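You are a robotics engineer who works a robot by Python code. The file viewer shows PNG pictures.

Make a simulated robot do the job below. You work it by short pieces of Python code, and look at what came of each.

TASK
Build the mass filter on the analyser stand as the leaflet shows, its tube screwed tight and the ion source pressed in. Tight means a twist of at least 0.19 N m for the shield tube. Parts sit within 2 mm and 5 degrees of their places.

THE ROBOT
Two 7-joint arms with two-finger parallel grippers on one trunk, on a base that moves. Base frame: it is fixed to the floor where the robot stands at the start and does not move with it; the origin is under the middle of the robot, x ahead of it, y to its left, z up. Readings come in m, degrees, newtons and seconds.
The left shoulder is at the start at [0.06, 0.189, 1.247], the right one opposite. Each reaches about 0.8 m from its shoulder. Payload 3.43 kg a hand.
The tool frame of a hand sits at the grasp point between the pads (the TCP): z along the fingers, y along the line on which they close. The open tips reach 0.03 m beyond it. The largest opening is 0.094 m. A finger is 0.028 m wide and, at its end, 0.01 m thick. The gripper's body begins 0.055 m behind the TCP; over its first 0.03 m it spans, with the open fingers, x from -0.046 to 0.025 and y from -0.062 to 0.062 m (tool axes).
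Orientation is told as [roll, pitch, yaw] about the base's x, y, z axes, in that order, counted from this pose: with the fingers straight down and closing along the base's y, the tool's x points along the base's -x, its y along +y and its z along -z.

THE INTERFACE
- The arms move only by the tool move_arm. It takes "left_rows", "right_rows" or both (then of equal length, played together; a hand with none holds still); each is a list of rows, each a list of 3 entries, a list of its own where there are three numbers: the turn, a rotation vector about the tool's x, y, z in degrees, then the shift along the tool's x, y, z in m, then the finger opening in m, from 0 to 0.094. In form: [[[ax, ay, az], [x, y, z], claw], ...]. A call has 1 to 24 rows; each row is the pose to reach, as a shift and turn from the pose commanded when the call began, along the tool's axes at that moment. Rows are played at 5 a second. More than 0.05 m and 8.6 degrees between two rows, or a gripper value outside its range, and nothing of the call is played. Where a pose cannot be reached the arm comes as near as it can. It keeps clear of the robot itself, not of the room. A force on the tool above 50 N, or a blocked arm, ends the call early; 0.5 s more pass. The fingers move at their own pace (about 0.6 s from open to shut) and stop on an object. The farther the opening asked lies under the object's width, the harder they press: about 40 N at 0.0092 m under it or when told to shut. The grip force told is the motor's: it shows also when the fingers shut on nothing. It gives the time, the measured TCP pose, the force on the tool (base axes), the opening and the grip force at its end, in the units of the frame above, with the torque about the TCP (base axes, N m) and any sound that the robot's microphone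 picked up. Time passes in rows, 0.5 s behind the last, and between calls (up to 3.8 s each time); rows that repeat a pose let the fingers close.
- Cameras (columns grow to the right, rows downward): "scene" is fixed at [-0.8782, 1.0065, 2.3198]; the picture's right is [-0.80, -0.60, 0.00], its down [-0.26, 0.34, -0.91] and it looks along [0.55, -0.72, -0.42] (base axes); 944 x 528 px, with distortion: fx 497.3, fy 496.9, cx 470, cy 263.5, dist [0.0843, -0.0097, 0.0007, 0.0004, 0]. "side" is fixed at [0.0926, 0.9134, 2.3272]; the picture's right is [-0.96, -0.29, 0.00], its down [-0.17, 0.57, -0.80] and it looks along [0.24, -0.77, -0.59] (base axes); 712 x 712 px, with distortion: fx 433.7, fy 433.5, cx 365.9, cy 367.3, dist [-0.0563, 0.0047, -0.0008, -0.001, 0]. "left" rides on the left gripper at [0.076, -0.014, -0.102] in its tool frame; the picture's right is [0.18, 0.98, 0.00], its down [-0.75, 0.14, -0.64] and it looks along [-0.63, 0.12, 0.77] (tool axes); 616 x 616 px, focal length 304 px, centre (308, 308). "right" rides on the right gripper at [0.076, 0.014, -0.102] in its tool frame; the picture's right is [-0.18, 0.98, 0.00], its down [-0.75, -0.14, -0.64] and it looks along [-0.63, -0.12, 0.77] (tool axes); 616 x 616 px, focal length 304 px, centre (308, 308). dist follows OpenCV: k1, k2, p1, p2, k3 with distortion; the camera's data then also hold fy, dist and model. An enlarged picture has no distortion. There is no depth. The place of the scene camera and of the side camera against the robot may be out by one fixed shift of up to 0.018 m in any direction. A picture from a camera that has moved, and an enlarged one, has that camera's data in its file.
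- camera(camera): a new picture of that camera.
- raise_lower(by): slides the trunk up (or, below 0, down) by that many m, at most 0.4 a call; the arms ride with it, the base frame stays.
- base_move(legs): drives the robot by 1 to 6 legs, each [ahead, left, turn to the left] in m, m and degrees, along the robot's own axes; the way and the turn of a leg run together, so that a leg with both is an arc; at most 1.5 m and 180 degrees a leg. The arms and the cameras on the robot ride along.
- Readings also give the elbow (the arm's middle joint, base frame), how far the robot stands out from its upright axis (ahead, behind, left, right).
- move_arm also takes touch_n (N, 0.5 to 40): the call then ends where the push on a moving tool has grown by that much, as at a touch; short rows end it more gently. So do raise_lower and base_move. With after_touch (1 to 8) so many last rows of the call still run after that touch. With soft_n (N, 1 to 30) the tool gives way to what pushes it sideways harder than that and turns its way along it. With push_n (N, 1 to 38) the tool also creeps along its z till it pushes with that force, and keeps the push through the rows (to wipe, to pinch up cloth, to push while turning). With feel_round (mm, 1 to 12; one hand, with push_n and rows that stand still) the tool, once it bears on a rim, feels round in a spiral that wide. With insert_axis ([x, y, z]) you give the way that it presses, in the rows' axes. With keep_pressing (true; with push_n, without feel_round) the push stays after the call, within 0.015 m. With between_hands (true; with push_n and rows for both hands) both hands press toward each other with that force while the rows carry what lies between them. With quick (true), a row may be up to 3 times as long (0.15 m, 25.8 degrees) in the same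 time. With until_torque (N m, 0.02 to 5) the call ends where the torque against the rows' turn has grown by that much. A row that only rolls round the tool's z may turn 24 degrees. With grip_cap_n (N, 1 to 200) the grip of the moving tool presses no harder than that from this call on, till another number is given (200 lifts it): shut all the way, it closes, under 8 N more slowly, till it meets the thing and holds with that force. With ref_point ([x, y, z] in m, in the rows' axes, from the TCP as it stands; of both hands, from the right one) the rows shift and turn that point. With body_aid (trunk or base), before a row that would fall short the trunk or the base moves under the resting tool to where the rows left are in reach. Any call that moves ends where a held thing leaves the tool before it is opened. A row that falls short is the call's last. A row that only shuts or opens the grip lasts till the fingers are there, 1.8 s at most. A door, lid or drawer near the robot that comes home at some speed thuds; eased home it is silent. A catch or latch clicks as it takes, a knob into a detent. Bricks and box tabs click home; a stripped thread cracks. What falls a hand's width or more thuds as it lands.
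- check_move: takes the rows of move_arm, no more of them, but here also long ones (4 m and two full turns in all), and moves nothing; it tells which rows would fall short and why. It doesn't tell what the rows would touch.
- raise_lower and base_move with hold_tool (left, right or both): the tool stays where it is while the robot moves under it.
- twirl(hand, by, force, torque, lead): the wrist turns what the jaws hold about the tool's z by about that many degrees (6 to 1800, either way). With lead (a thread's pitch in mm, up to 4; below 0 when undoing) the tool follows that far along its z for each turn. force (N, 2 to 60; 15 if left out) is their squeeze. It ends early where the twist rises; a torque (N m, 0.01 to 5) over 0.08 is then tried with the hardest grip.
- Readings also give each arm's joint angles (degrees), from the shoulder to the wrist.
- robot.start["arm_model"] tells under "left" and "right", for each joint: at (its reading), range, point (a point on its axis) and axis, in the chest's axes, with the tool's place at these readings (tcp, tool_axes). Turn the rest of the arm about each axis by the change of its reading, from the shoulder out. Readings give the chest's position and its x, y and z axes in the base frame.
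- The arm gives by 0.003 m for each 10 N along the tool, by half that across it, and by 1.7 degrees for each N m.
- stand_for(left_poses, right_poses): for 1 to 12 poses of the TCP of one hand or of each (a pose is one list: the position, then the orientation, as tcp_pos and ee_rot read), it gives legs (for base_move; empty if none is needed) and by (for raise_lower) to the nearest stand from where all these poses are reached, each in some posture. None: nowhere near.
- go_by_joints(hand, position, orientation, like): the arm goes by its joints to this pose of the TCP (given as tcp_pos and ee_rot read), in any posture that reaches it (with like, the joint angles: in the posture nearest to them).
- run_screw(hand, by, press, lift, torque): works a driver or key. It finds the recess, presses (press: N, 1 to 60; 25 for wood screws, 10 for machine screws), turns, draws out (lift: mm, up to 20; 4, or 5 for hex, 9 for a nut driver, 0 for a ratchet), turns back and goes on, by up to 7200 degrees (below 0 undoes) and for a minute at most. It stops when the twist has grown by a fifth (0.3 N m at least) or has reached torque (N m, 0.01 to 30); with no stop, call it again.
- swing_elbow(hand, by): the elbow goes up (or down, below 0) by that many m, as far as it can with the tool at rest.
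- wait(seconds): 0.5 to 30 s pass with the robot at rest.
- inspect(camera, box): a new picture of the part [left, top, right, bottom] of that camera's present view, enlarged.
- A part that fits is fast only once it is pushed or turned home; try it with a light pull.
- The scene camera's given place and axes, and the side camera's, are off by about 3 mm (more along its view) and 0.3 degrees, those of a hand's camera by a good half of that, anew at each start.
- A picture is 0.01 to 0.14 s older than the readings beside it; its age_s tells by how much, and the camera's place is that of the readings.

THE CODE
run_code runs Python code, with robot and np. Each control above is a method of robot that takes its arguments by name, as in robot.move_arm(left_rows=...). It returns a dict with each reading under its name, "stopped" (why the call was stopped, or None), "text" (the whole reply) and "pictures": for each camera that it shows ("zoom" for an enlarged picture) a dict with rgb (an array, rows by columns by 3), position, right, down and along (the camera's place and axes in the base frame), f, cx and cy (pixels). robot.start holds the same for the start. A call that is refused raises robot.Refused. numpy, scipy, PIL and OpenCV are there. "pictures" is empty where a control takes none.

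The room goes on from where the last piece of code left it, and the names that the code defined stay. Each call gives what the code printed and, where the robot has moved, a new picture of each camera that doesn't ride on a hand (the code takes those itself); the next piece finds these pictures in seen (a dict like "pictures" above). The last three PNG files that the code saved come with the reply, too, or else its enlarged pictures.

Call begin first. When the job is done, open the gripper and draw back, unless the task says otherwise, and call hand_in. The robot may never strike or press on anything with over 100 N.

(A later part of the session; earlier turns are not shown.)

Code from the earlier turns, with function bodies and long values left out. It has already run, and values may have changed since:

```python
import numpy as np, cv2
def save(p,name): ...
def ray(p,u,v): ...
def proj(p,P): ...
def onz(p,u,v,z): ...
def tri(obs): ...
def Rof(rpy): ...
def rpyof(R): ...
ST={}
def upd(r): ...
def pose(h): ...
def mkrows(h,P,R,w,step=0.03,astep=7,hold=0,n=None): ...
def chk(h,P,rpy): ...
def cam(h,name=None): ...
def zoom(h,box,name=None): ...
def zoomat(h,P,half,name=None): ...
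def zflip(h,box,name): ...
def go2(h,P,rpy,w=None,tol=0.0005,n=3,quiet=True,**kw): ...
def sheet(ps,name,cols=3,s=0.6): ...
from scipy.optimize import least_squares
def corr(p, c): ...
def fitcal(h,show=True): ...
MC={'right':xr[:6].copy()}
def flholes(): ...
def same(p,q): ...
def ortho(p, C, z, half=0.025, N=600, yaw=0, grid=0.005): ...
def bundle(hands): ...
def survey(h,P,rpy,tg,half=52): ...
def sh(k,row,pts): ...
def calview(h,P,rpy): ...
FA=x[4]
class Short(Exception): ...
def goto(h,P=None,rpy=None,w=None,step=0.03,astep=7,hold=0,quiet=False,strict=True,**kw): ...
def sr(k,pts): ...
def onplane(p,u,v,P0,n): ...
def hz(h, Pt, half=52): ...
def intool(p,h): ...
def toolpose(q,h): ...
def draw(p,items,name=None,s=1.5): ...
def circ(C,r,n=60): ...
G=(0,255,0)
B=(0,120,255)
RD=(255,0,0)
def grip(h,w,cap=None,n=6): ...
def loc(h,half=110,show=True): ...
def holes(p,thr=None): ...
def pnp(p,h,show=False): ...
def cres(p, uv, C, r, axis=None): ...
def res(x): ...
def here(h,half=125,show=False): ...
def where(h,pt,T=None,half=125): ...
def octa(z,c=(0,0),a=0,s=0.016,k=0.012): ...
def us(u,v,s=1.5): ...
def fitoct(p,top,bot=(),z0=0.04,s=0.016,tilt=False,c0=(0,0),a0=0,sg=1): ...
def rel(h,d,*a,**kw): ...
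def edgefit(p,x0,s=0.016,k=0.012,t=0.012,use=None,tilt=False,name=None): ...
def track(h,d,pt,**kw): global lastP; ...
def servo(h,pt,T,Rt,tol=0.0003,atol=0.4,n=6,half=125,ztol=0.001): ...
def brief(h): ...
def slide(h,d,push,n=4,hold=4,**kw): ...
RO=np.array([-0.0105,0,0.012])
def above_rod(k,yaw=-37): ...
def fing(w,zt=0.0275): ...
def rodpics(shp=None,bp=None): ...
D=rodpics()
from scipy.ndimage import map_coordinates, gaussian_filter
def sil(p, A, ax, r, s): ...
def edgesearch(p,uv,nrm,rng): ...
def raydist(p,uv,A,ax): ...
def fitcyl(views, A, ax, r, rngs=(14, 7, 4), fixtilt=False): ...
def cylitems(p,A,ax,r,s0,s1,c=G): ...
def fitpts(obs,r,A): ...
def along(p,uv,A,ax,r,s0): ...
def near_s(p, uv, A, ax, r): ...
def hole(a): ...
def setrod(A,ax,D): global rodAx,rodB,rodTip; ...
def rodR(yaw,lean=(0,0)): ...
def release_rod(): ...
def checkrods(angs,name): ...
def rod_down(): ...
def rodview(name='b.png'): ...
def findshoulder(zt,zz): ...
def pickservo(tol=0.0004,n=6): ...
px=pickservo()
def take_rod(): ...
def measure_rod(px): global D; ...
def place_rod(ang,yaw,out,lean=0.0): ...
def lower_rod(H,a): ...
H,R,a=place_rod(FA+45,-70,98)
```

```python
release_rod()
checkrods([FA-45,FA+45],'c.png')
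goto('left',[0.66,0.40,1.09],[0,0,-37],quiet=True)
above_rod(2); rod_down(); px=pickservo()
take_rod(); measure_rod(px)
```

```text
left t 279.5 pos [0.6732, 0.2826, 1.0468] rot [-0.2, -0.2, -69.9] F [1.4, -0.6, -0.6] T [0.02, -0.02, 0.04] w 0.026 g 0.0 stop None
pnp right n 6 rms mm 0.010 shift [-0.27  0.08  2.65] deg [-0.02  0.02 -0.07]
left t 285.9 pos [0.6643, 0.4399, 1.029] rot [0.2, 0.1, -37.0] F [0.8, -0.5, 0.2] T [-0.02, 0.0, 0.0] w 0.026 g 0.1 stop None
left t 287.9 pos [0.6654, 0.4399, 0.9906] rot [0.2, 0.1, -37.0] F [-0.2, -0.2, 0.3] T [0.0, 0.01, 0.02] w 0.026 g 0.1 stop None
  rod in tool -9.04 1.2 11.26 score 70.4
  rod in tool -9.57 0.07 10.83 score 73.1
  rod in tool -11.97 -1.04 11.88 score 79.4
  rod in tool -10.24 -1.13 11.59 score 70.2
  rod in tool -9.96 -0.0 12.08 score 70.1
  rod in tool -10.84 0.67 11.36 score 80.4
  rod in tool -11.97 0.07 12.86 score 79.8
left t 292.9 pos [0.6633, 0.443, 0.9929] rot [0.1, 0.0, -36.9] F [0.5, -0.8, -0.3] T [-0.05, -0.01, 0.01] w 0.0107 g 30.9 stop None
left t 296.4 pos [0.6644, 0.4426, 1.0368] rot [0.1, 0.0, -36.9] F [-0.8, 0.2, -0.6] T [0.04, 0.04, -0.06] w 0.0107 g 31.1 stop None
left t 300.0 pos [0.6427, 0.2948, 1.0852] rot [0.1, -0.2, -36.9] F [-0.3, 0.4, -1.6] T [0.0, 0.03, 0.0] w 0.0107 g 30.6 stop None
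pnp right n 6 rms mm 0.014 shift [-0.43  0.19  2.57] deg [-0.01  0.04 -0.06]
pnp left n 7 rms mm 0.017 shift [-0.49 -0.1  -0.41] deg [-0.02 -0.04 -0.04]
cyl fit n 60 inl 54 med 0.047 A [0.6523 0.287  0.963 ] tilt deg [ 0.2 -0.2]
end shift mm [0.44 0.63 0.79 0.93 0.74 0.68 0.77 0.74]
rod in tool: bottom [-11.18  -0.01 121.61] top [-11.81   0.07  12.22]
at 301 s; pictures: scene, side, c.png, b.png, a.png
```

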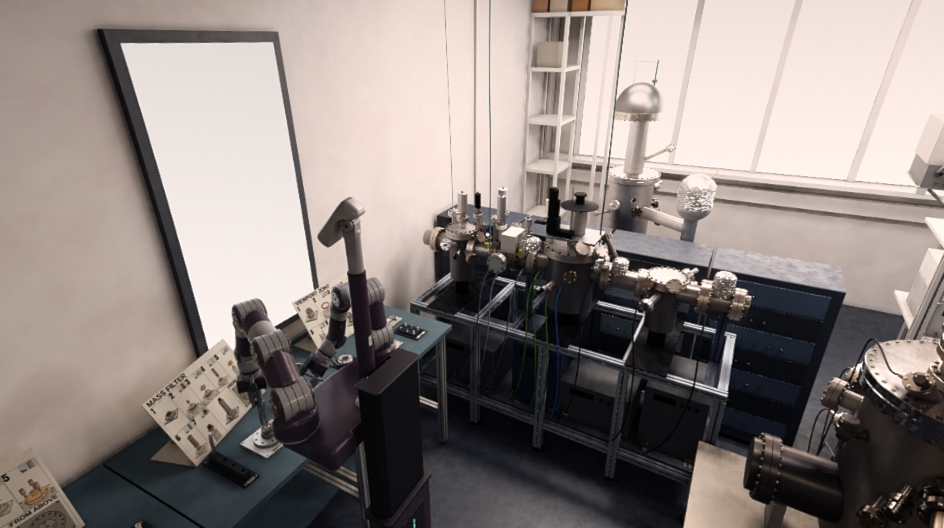

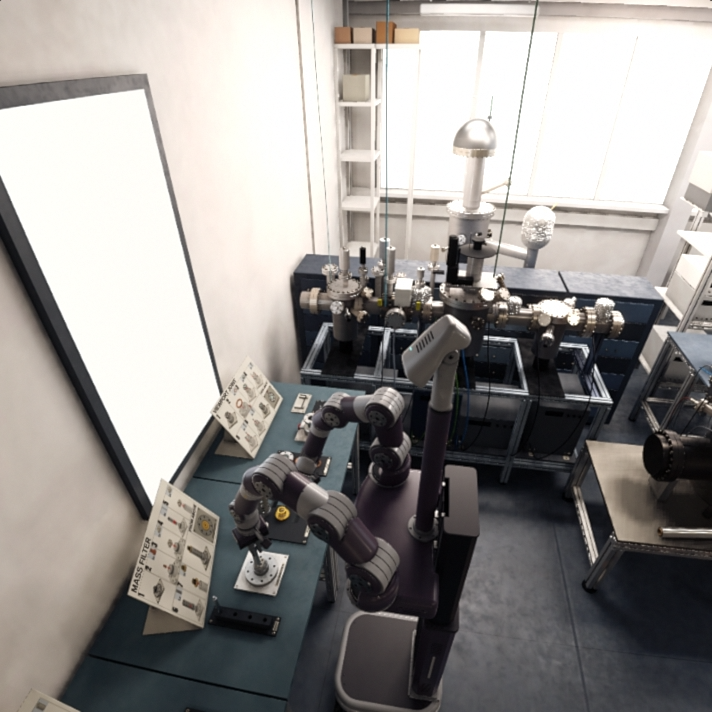

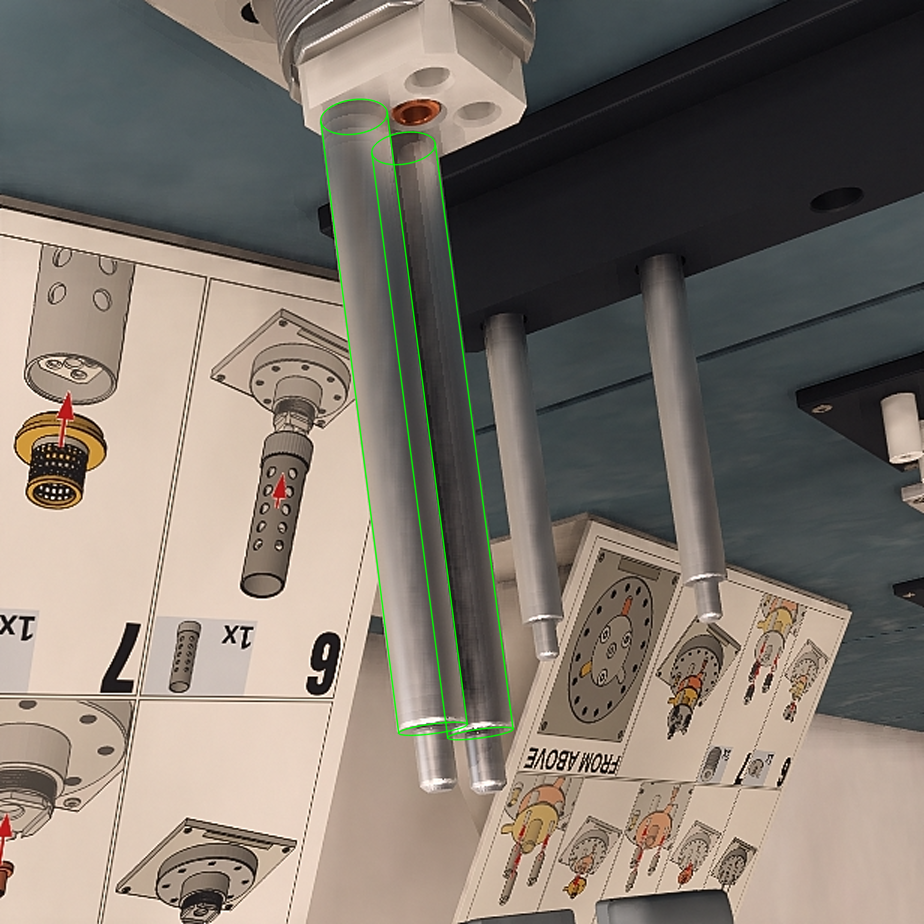

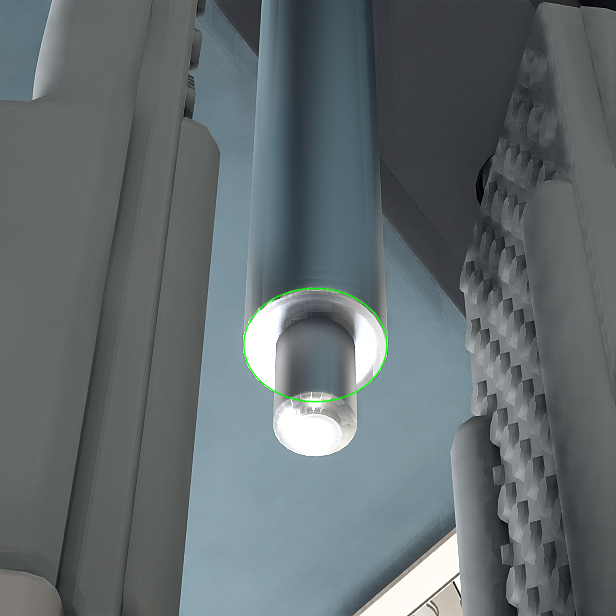

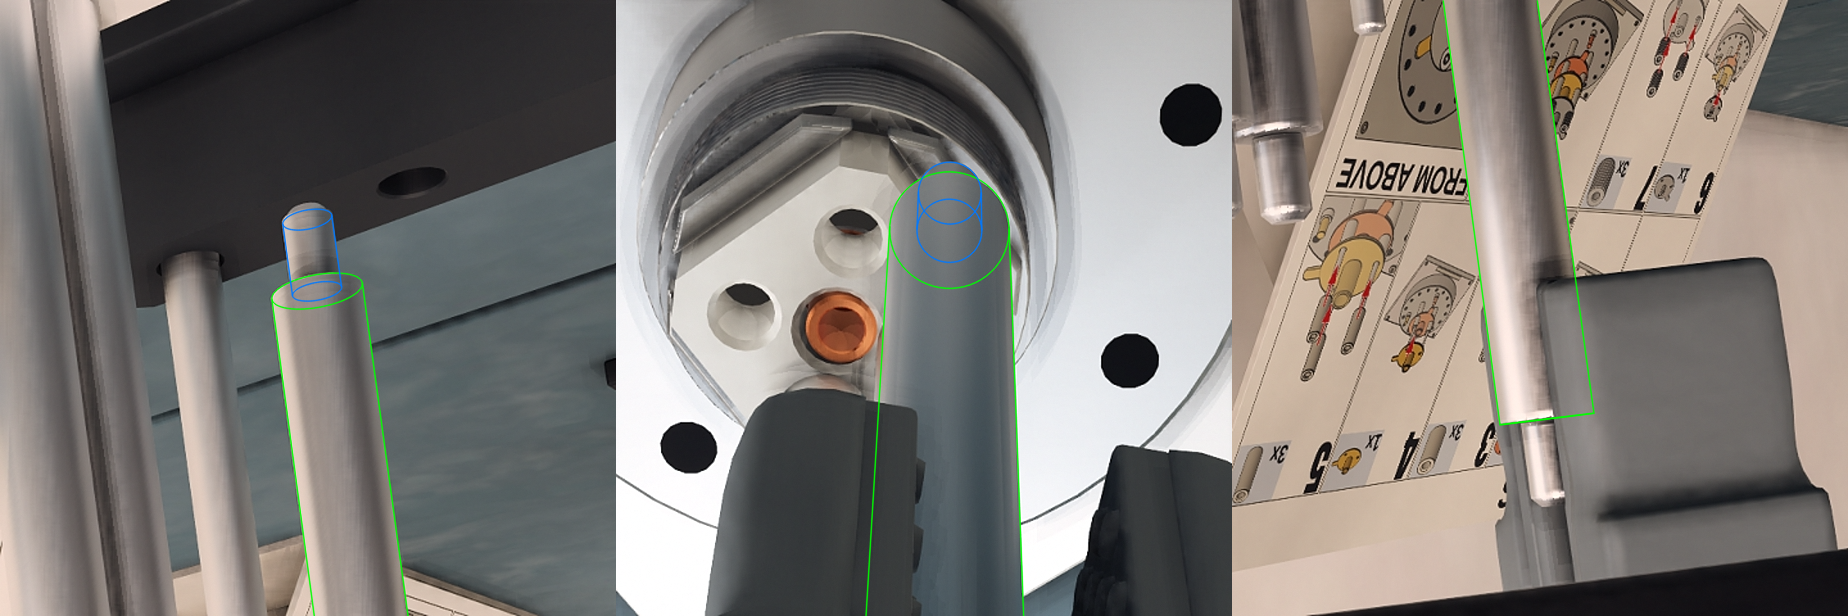

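```python
def place_rod(ang,yaw,out,lean=0.0):
    H=hole(ang); o=np.array([np.cos(np.radians(out)),np.sin(np.radians(out)),0]); R=rodR(yaw,o[:2]*np.radians(lean))
    goto('left',H+o*0.018+[0,0,0.028]-R@rodTip,R,step=0.012,quiet=True)
    servo('left',rodTip,H+o*0.008+[0,0,0.012],R,tol=0.002,half=80,ztol=0.002,n=2,atol=0.6)
    servo('left',rodTip,H+o*0.004+[0,0,0.0035],R,tol=0.0015,half=80,n=2,atol=0.8)
    servo('left',rodTip,H+[0,0,0.003],R,tol=0.0006,half=80,atol=0.9,n=8)
    qR=loc('right',75,False); a=same(zoomat('right',H+[0,0,0.115],40),qR)
    return H,R,a
H,R,a=place_rod(FA+225,15,195)
P=lower_rod(H,a)
```

```text
err mm [  9.46   2.15 -18.56] deg [-0.04 -0.41  0.45]
  err mm [ 0.39 -0.79 -0.48] deg [-0.11 -0.07 -0.1 ]
  err mm [ 4.25  0.24 -8.97] deg [-0.11 -0.07 -0.1 ]
  err mm [-0.76 -0.71  0.65] deg [-0.08 -0.05 -0.08]
  err mm [3.1  0.33 0.15] deg [-0.09 -0.04 -0.08]
  err mm [ 0.67 -0.11  0.12] deg [-0.09 -0.05 -0.08]
  err mm [ 0.22 -0.16  0.19] deg [-0.11 -0.03 -0.07]
left t 308.9 pos [0.6546, 0.2506, 1.0456] rot [0.2, -0.3, 15.0] F [-0.5, -0.8, -0.1] T [0.01, 0.07, 0.01] w 0.0107 g 31.4 stop stopped in row 11 (left hand): the force on the tool changed by as much as was asked; the commanded pose now lies on the row's line, as far along as the tool got
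  point [0.6652 0.2537 0.9244] off axis mm [0.43 0.08] rpy [ 0.08 -0.18 15.08]
at 309 s; pictures: scene, side, a.png
```

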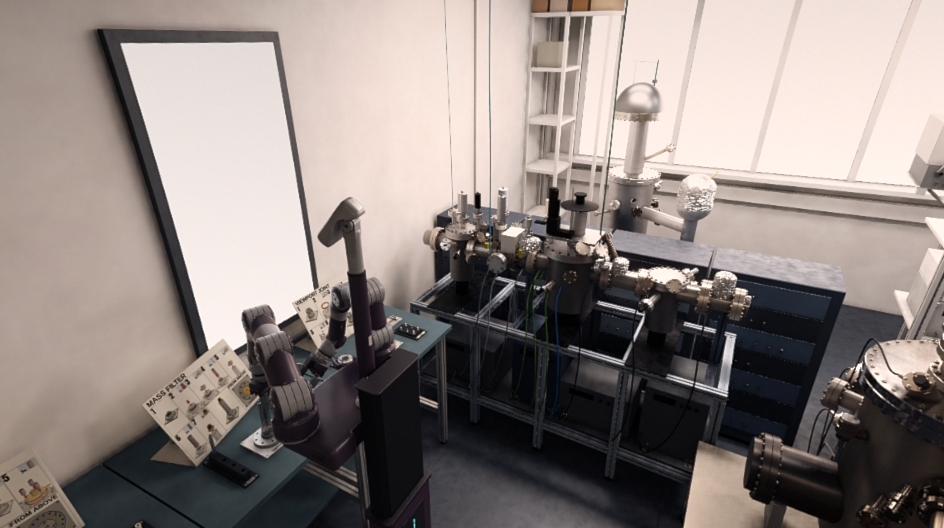

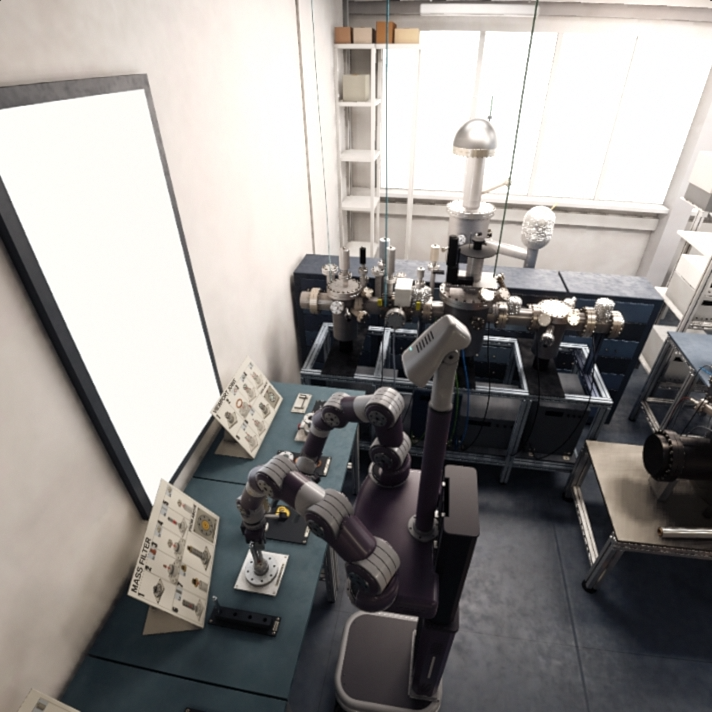

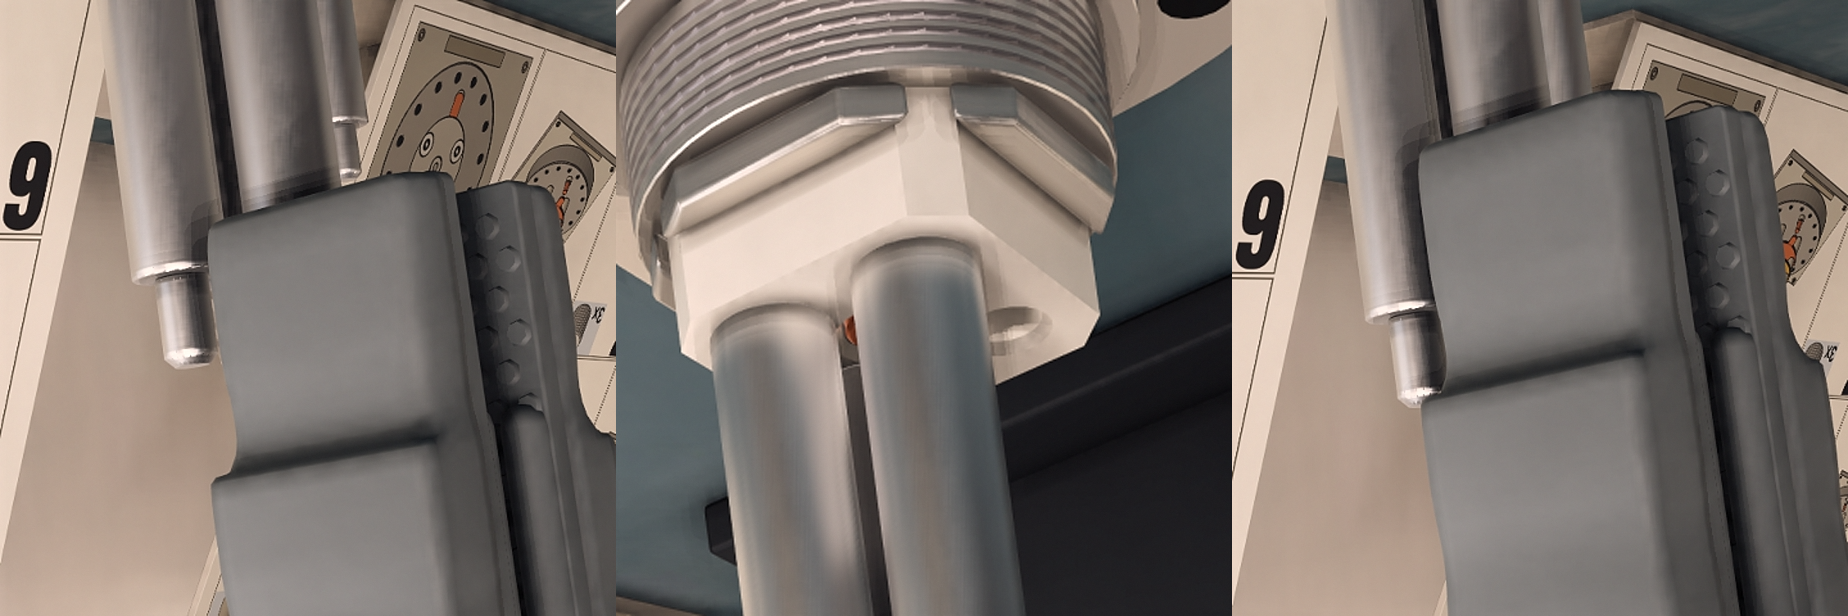

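```python
release_rod()
checkrods([FA-45,FA+45,FA+225],'c.png')
goto('left',[0.68,0.40,1.10],[0,0,-37],quiet=True)
RO=np.array([-0.0110,0,0.012])
above_rod(3); rod_down(); px=pickservo(tol=0.0005,n=12)
cam('left','a.png')
```

```text
left t 310.0 pos [0.6545, 0.2501, 1.0457] rot [0.3, -0.3, 15.0] F [0.0, 0.9, -0.5] T [0.0, -0.03, 0.0] w 0.0259 g 0.1 stop None
pnp right n 6 rms mm 0.012 shift [ 0.95 -0.15  2.87] deg [ 0.02 -0.01 -0.09]
left t 317.7 pos [0.7167, 0.4447, 1.0268] rot [0.0, 0.1, -37.1] F [0.5, 0.3, 0.1] T [0.01, 0.0, -0.03] w 0.0259 g 0.0 stop None
left t 319.8 pos [0.7174, 0.4425, 0.9933] rot [0.0, 0.0, -37.1] F [0.1, -0.1, 0.7] T [-0.01, 0.01, -0.02] w 0.0259 g 0.1 stop None
  rod in tool -5.16 2.1 13.61 score 29.5
  rod in tool -9.57 0.16 13.89 score 33.0
  rod in tool -11.37 -0.07 13.7 score 40.7
at 321 s; pictures: scene, side, c.png, b.png, a.png
```

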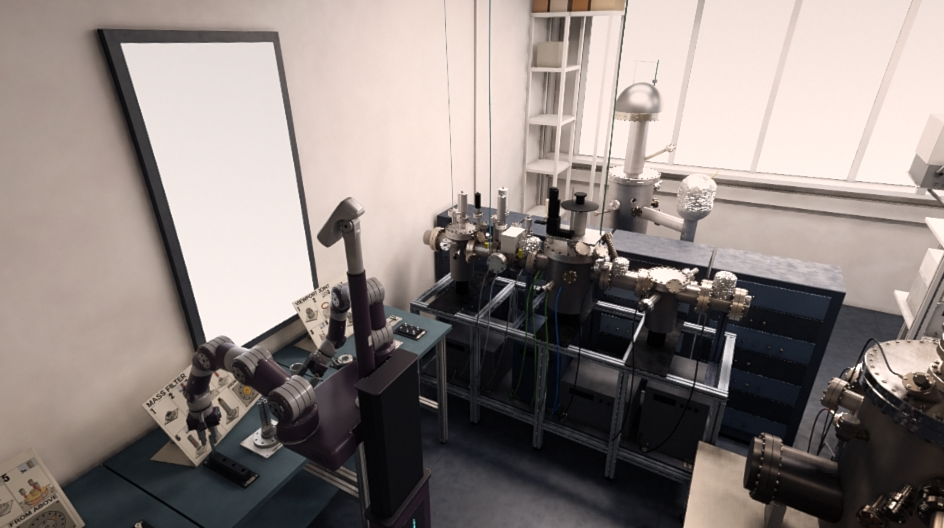

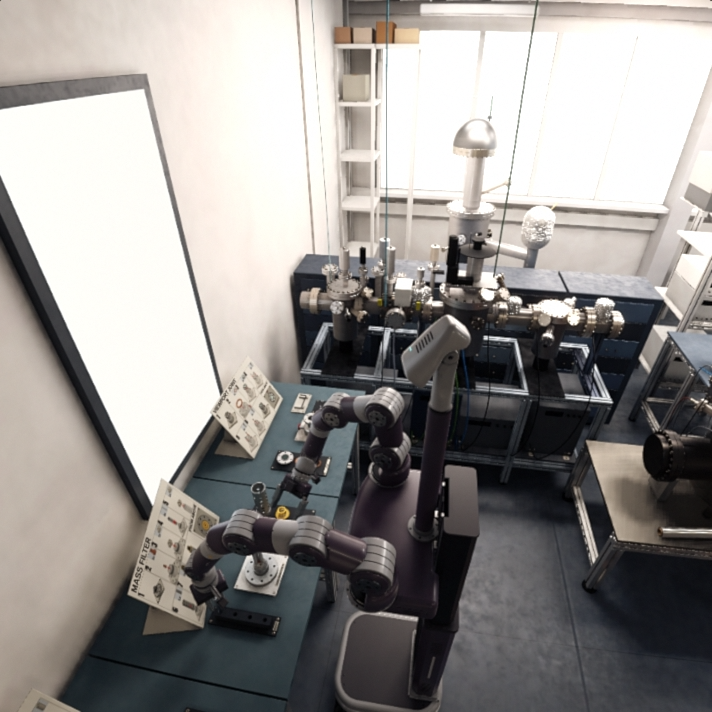

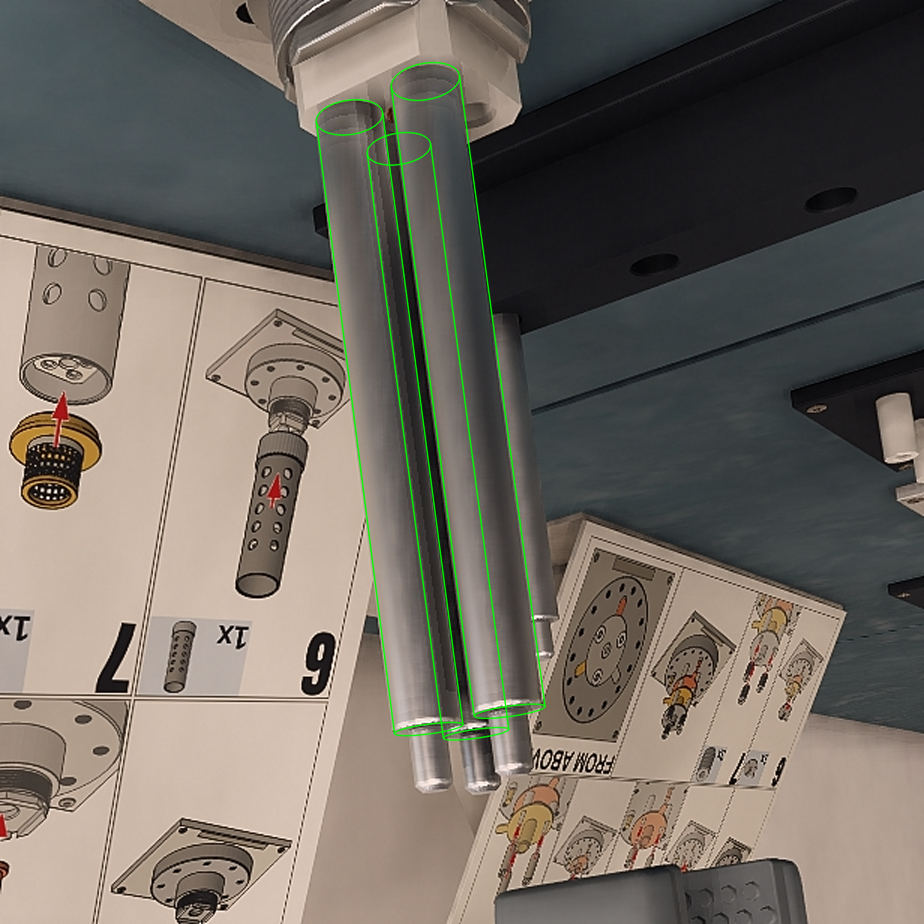

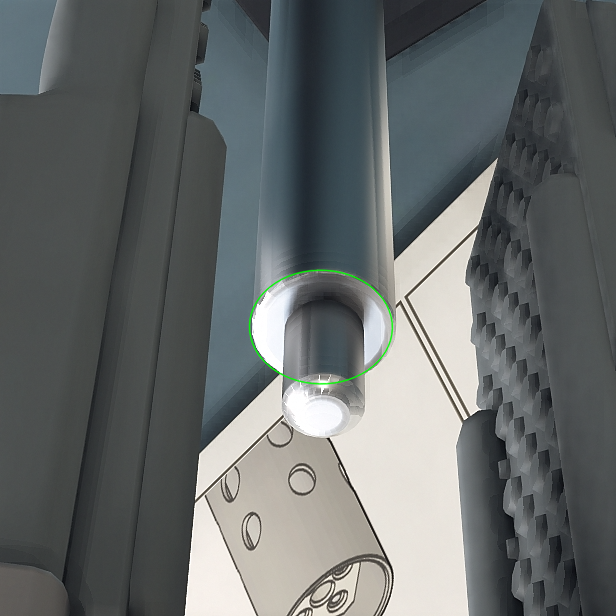

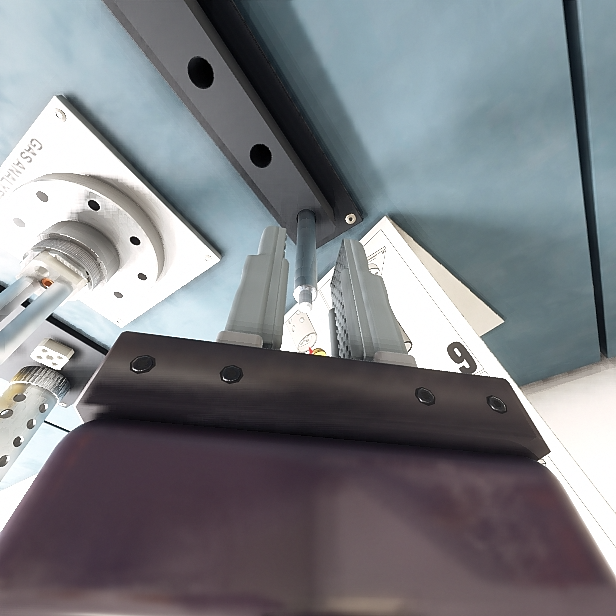

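```python
take_rod(); measure_rod(px)
```

```text
left t 322.9 pos [0.7132, 0.4484, 0.9926] rot [-0.1, 0.1, -37.1] F [-0.4, -0.6, -0.7] T [-0.02, -0.02, -0.04] w 0.011 g 26.5 stop None
left t 326.2 pos [0.7144, 0.4513, 1.0368] rot [0.0, 0.1, -37.0] F [-0.2, -0.4, -0.8] T [0.01, 0.01, -0.02] w 0.011 g 27.1 stop None
left t 330.0 pos [0.6403, 0.2965, 1.0871] rot [0.1, 0.2, -37.0] F [-0.4, -0.5, -0.9] T [0.03, -0.01, -0.03] w 0.011 g 26.9 stop None
pnp right n 6 rms mm 0.013 shift [ 0.98 -0.08  2.82] deg [ 0.02 -0.01 -0.08]
pnp left n 6 rms mm 0.012 shift [ 0.36 -0.19 -0.61] deg [ 0.03  0.07 -0.04]
cyl fit n 61 inl 59 med 0.047 A [0.649  0.2876 0.9642] tilt deg [ 0.14 -0.15]
end shift mm [0.63 0.71 0.8  0.87 0.86 0.82 0.76 0.68]
rod in tool: bottom [-11.38   0.11 122.42] top [-11.27   0.08  13.02]
at 331 s; pictures: scene, side, a.png
```

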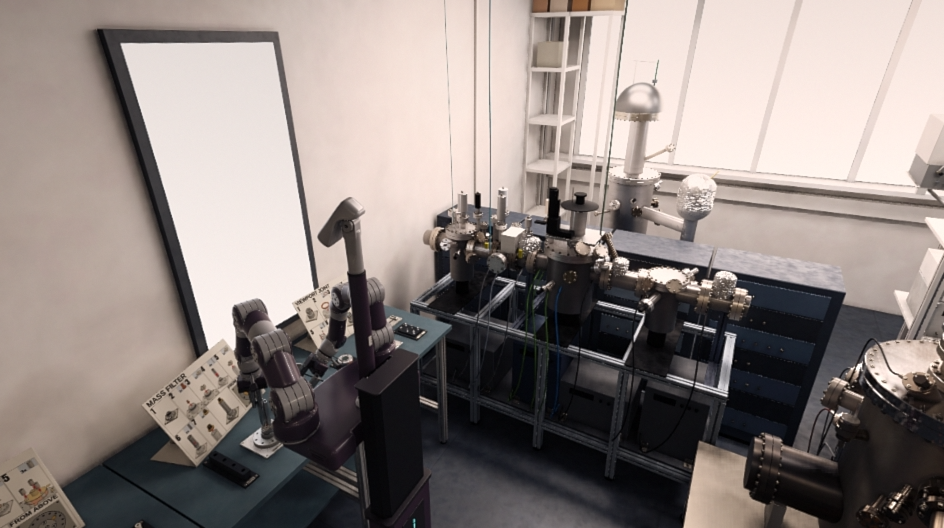

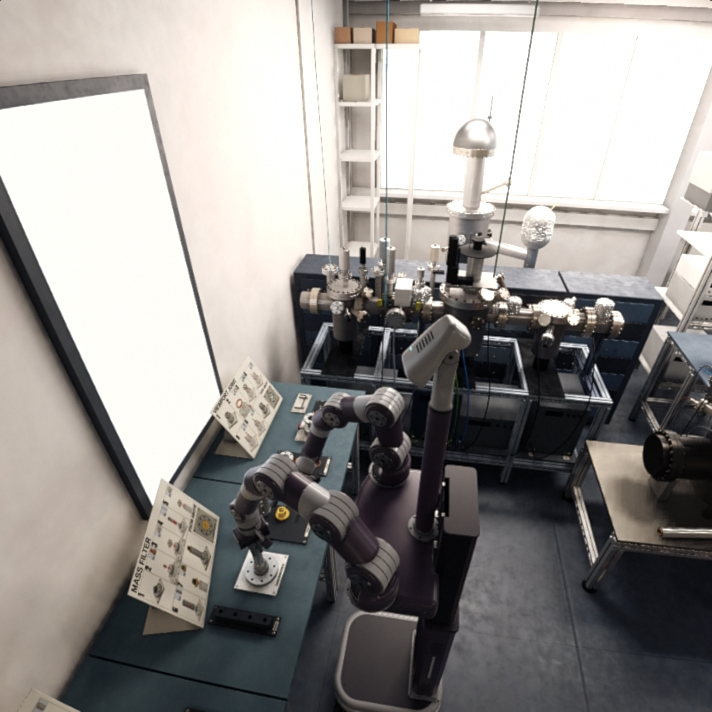

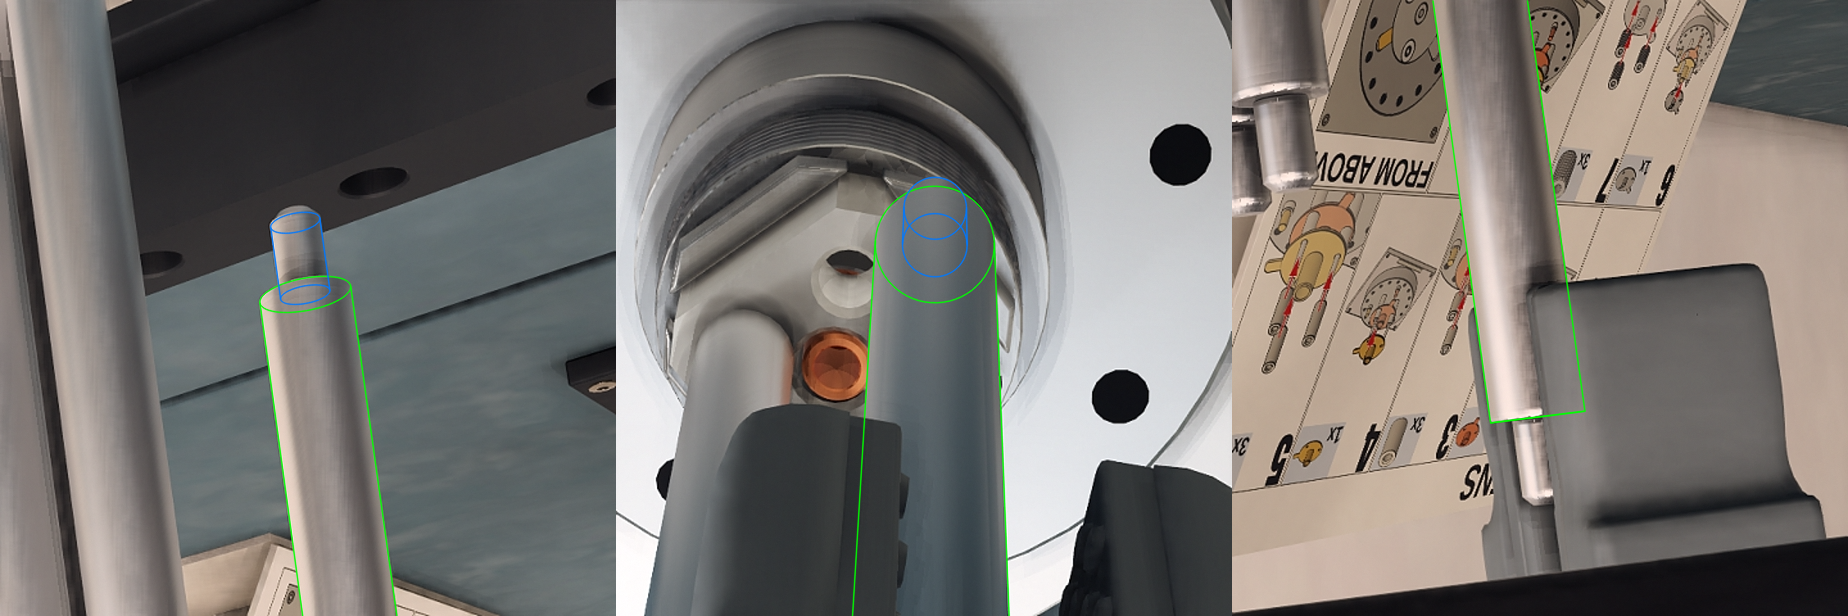

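```python
H,R,a=place_rod(FA+135,FA-45,FA+135,lean=0.5)
P=lower_rod(H,a)
```

```text
err mm [  7.85  -3.03 -16.72] deg [0.22 0.02 0.06]
  err mm [-0.15 -0.22  0.15] deg [0.18 0.05 0.08]
  err mm [ 3.05 -2.63 -8.34] deg [0.18 0.06 0.08]
  err mm [ 0.32 -0.27  0.34] deg [0.21 0.01 0.07]
  err mm [ 3.51 -2.67 -0.19] deg [0.2  0.01 0.07]
  err mm [-0.59 -0.16  0.55] deg [ 0.18 -0.04  0.06]
  err mm [-0.16 -0.51 -0.44] deg [0.25 0.05 0.08]
left t 337.3 pos [0.6538, 0.2798, 1.0458] rot [0.2, -0.5, -36.9] F [-0.1, 0.0, -0.3] T [0.03, 0.0, 0.02] w 0.011 g 27.0 stop stopped in row 11 (left hand): the force on the tool changed by as much as was asked; the commanded pose now lies on the row's line, as far along as the tool got
  point [0.6632 0.2705 0.9244] off axis mm [0.6  1.04] rpy [  0.12  -0.6  -37.1 ]
at 337 s; pictures: scene, side, a.png
```

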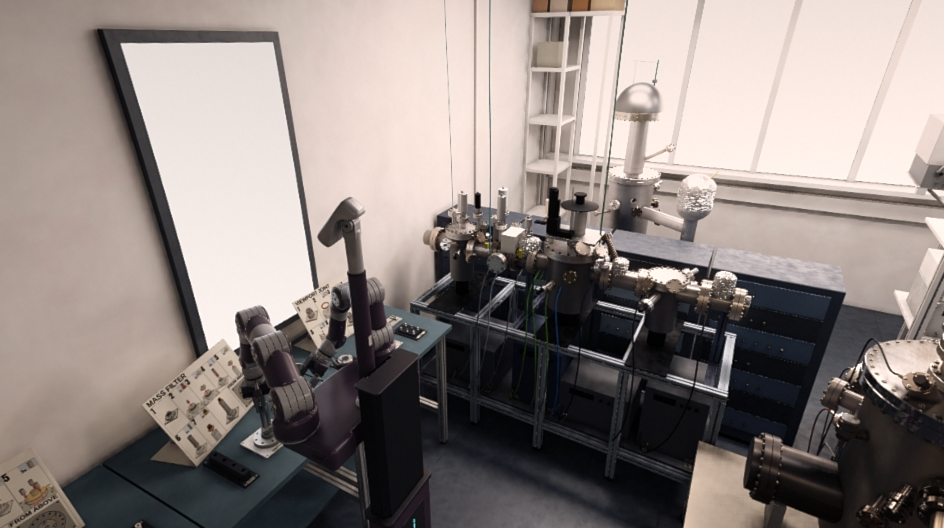

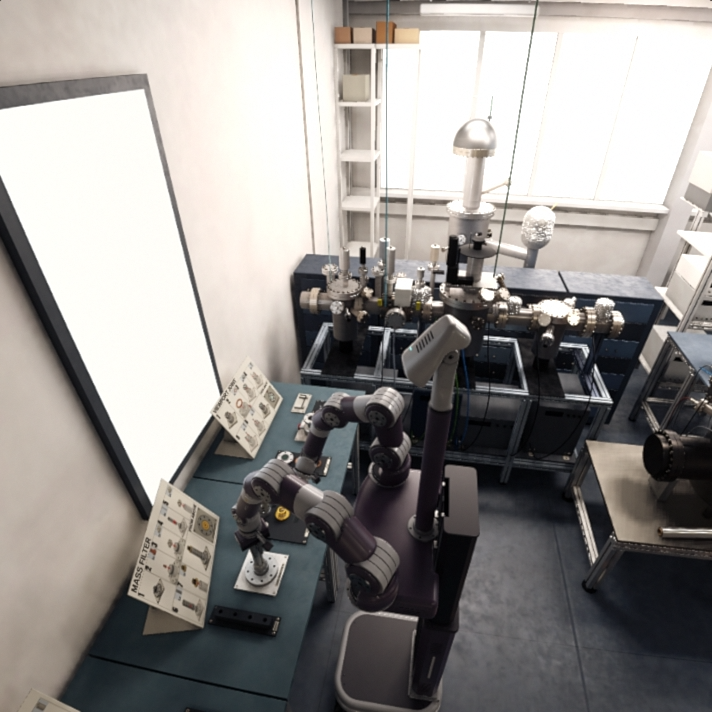

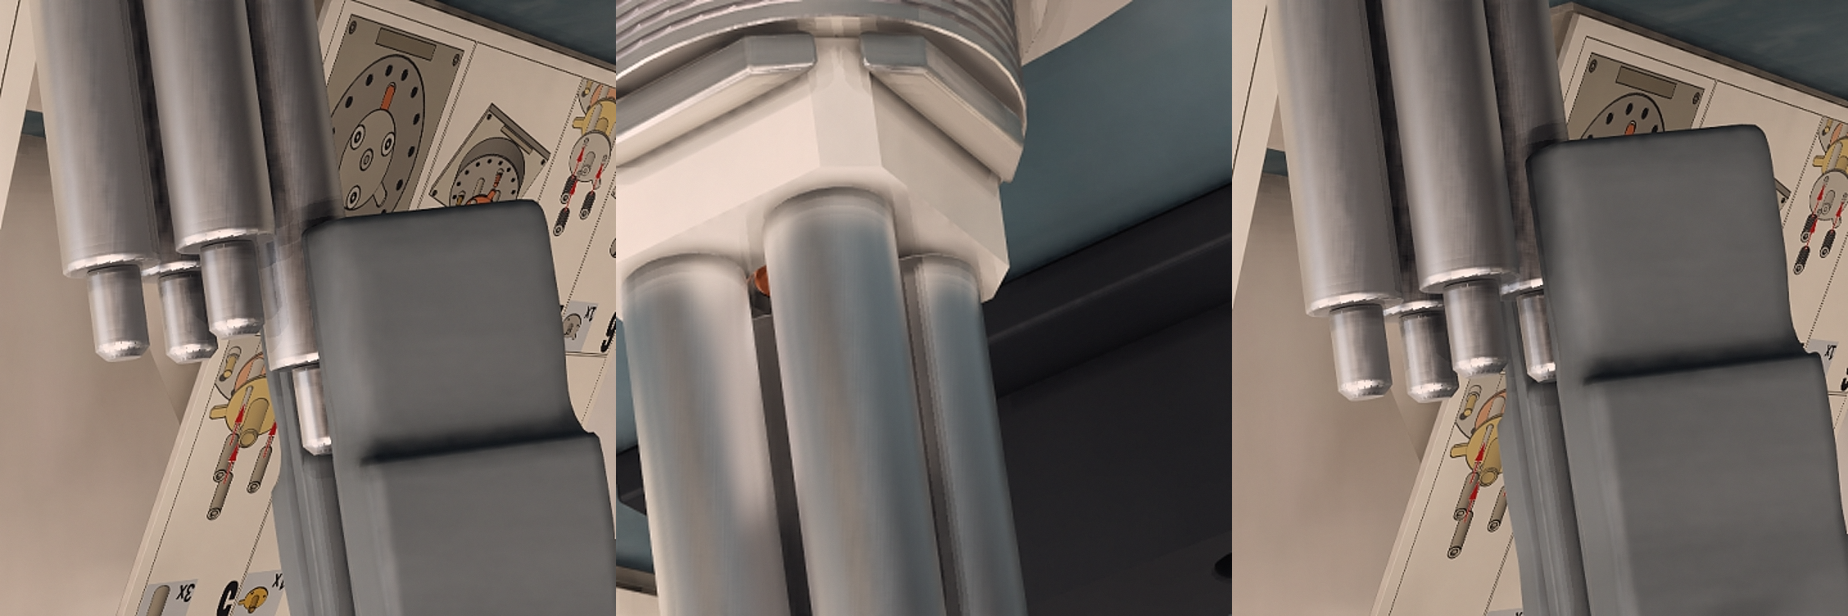

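```python
release_rod()
checkrods([FA-45,FA+45,FA+225,FA+135],'a.png')
goto('left',[0.61,0.37,1.12],[0,0,-45],w=0.094,quiet=True)
OBL=([0.595,0.385,1.09],[0,-44,-58])
chk('left',*OBL); goto('left',*OBL); print(ST['left_joint angles'])
goto('right',[0.66,0.08,1.12],[0,0,40],quiet=True); print(ST['right_joint angles'])
TB=np.array([0.773,0.036,1.018])
TT=[]
TT.append(survey('right',[0.765,0.036,1.10],[0,0,8],{'top':TB},half=70))
TT.append(survey('right',[0.765,0.045,1.10],[0,0,-74],{'top':TB},half=70))
sheet([t['top'] for t in TT],'b.png',2,1)
```

```text
left t 338.5 pos [0.6535, 0.2803, 1.046] rot [0.2, -0.4, -36.9] F [0.5, -0.2, 0.2] T [-0.04, -0.03, -0.01] w 0.026 g 0.0 stop None
pnp right n 6 rms mm 0.012 shift [ 0.9  -0.16  2.91] deg [ 0.02  0.   -0.07]
every row is in reach
left t 344.3 pos [0.5971, 0.3856, 1.0896] rot [0.6, -44.0, -58.4] F [0.3, -0.2, -0.2] T [-0.01, 0.01, 0.0] w 0.0939 g 0.0 stop None
[14.4, 11.2, 75.3, 74.8, 80.2, 44.0, -153.6]
[-2.2, 30.5, 31.1, 94.6, 0.0, 23.5, -29.7]
right t 348.4 pos [0.764, 0.0358, 1.0997] rot [0.0, 0.0, 7.8] F [-0.6, -0.7, 0.7] T [0.01, -0.03, 0.01] w 0.0941 g 0.1 stop None
right t 352.0 pos [0.7666, 0.0445, 1.1016] rot [-0.1, -0.1, -74.0] F [0.2, -0.4, 0.9] T [0.02, 0.05, 0.01] w 0.0941 g 0.0 stop None
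at 352 s; pictures: scene, side, a.png, b.png
```

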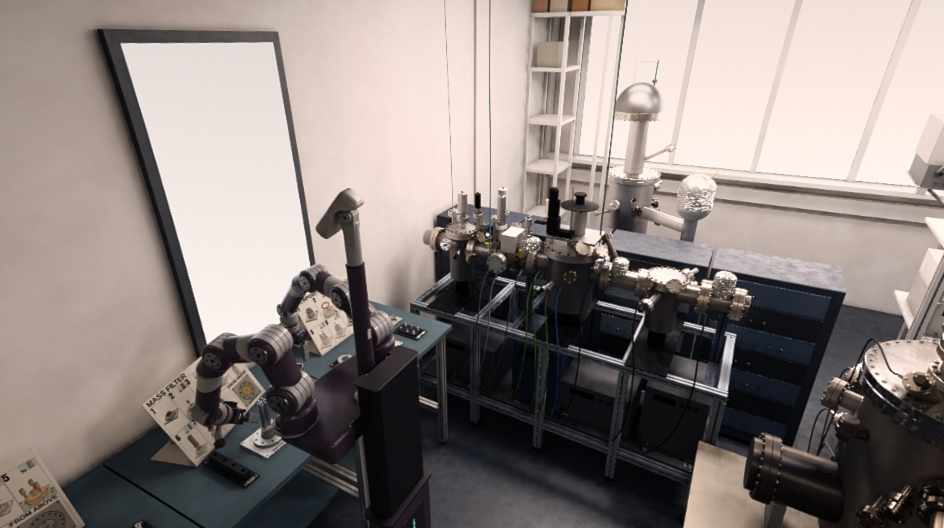

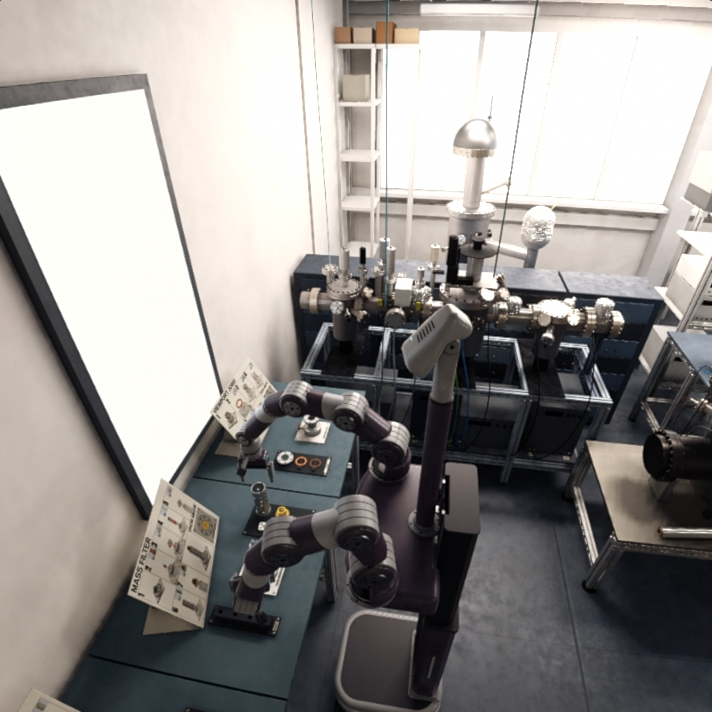

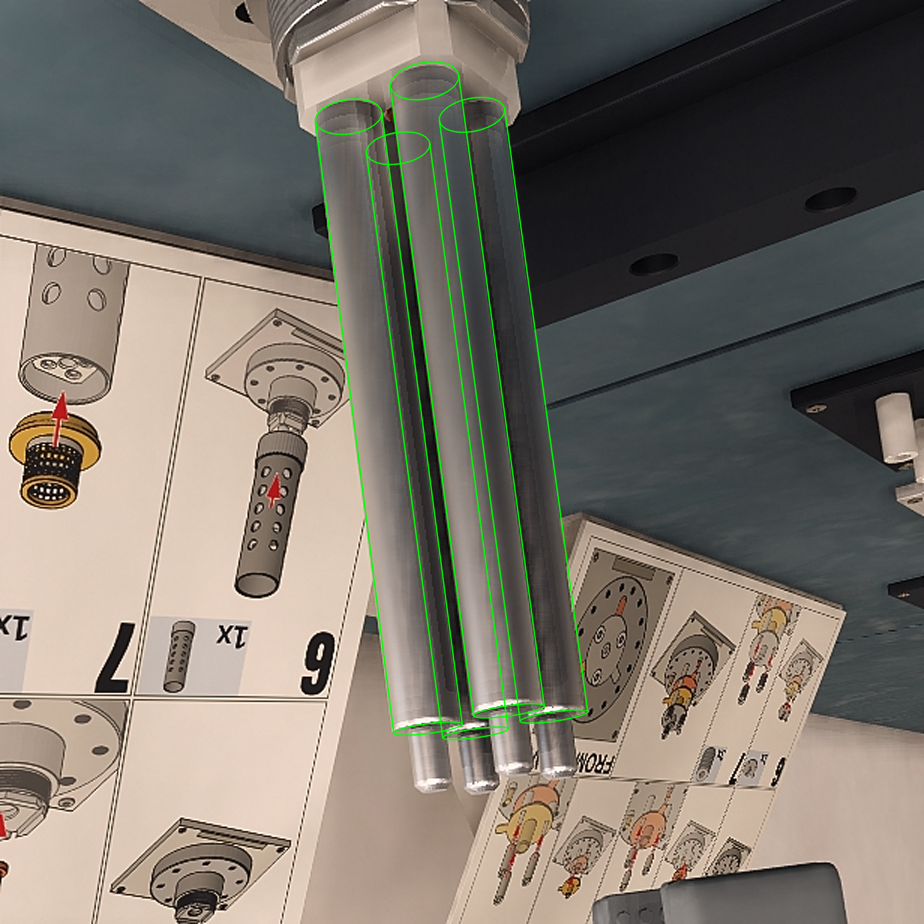

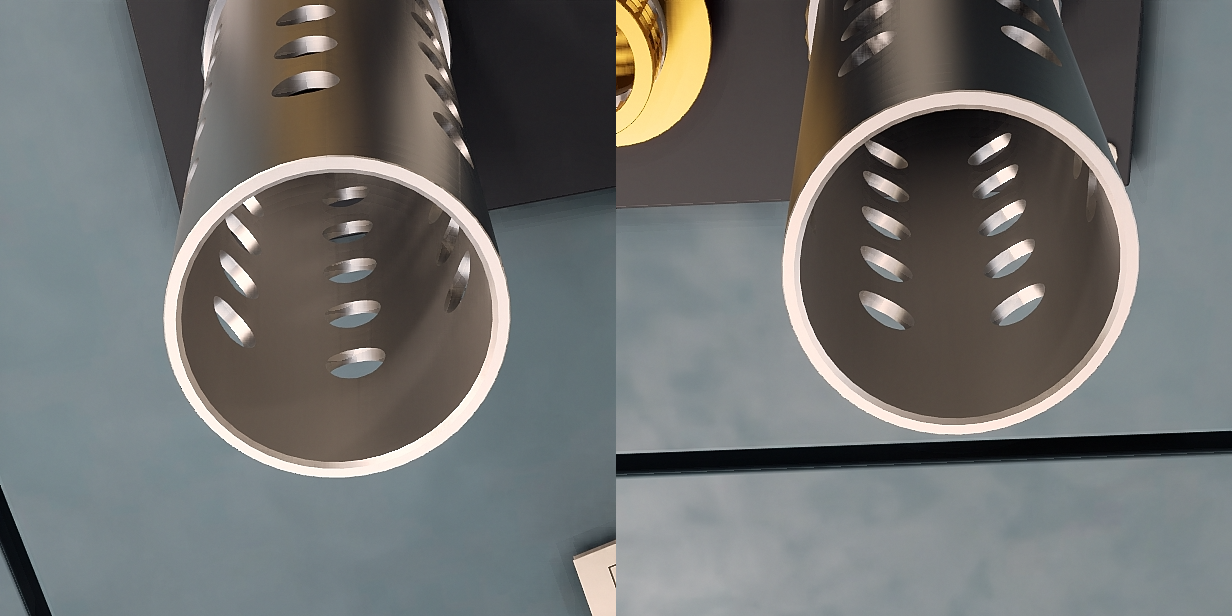

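```python
o=[(TT[0]['top'],uv) for uv in [(164,320),(510,312),(333,155.5),(337,477.5)]]+[(TT[1]['top'],uv) for uv in [(783-616,268),(1139-616,255),(965-616,90.5),(957-616,434)]]
s=least_squares(lambda x:[cres(p,np.array(uv,float),x[:3],x[3]) for p,uv in o],[0.773,0.036,1.018,0.025],x_scale=1e-3,diff_step=1e-5); print(s.x,s.fun.round(2)); TB=s.x[:3]; TR=s.x[3]
o=[(TT[0]['top'],uv) for uv in [(182,320),(492,314)]]
print('inner',least_squares(lambda x:[cres(p,np.array(uv,float),TB-[0,0,0.001],x[0]) for p,uv in o],[0.023],x_scale=1e-3).x)
goto('right',[0.65,0.10,1.10],[0,0,-20],w=0.046,quiet=True)
goto('right',[0.64,0.10,0.94],[0,0,16],hold=2)
p,Rc=pose('right')
z=corr(zoomat('left',p+[0,0,0.07],75),MC['left'])
it=[]
for xx in (-0.046,0.025): it.append(([p+Rc@np.array([xx,0,-0.055]),p+Rc@np.array([xx,0,-0.15])],G))
for zz in (-0.055,-0.085,-0.128): it.append(([p+Rc@np.array([-0.06,0,zz]),p+Rc@np.array([0.1,0,zz])],B))
draw(z,it,'a.png')
```

```text
[0.7776 0.0398 1.0153 0.0259] [ 0.24 -0.25 -0.27  0.28  0.21 -0.26  0.31 -0.26]
inner [0.0233]
right t 356.0 pos [0.639, 0.1012, 0.9406] rot [0.0, 0.1, 16.0] F [0.2, -0.1, -0.1] T [0.01, 0.02, 0.03] w 0.0461 g 0.2 stop None
at 356 s; pictures: scene, side, a.png
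```

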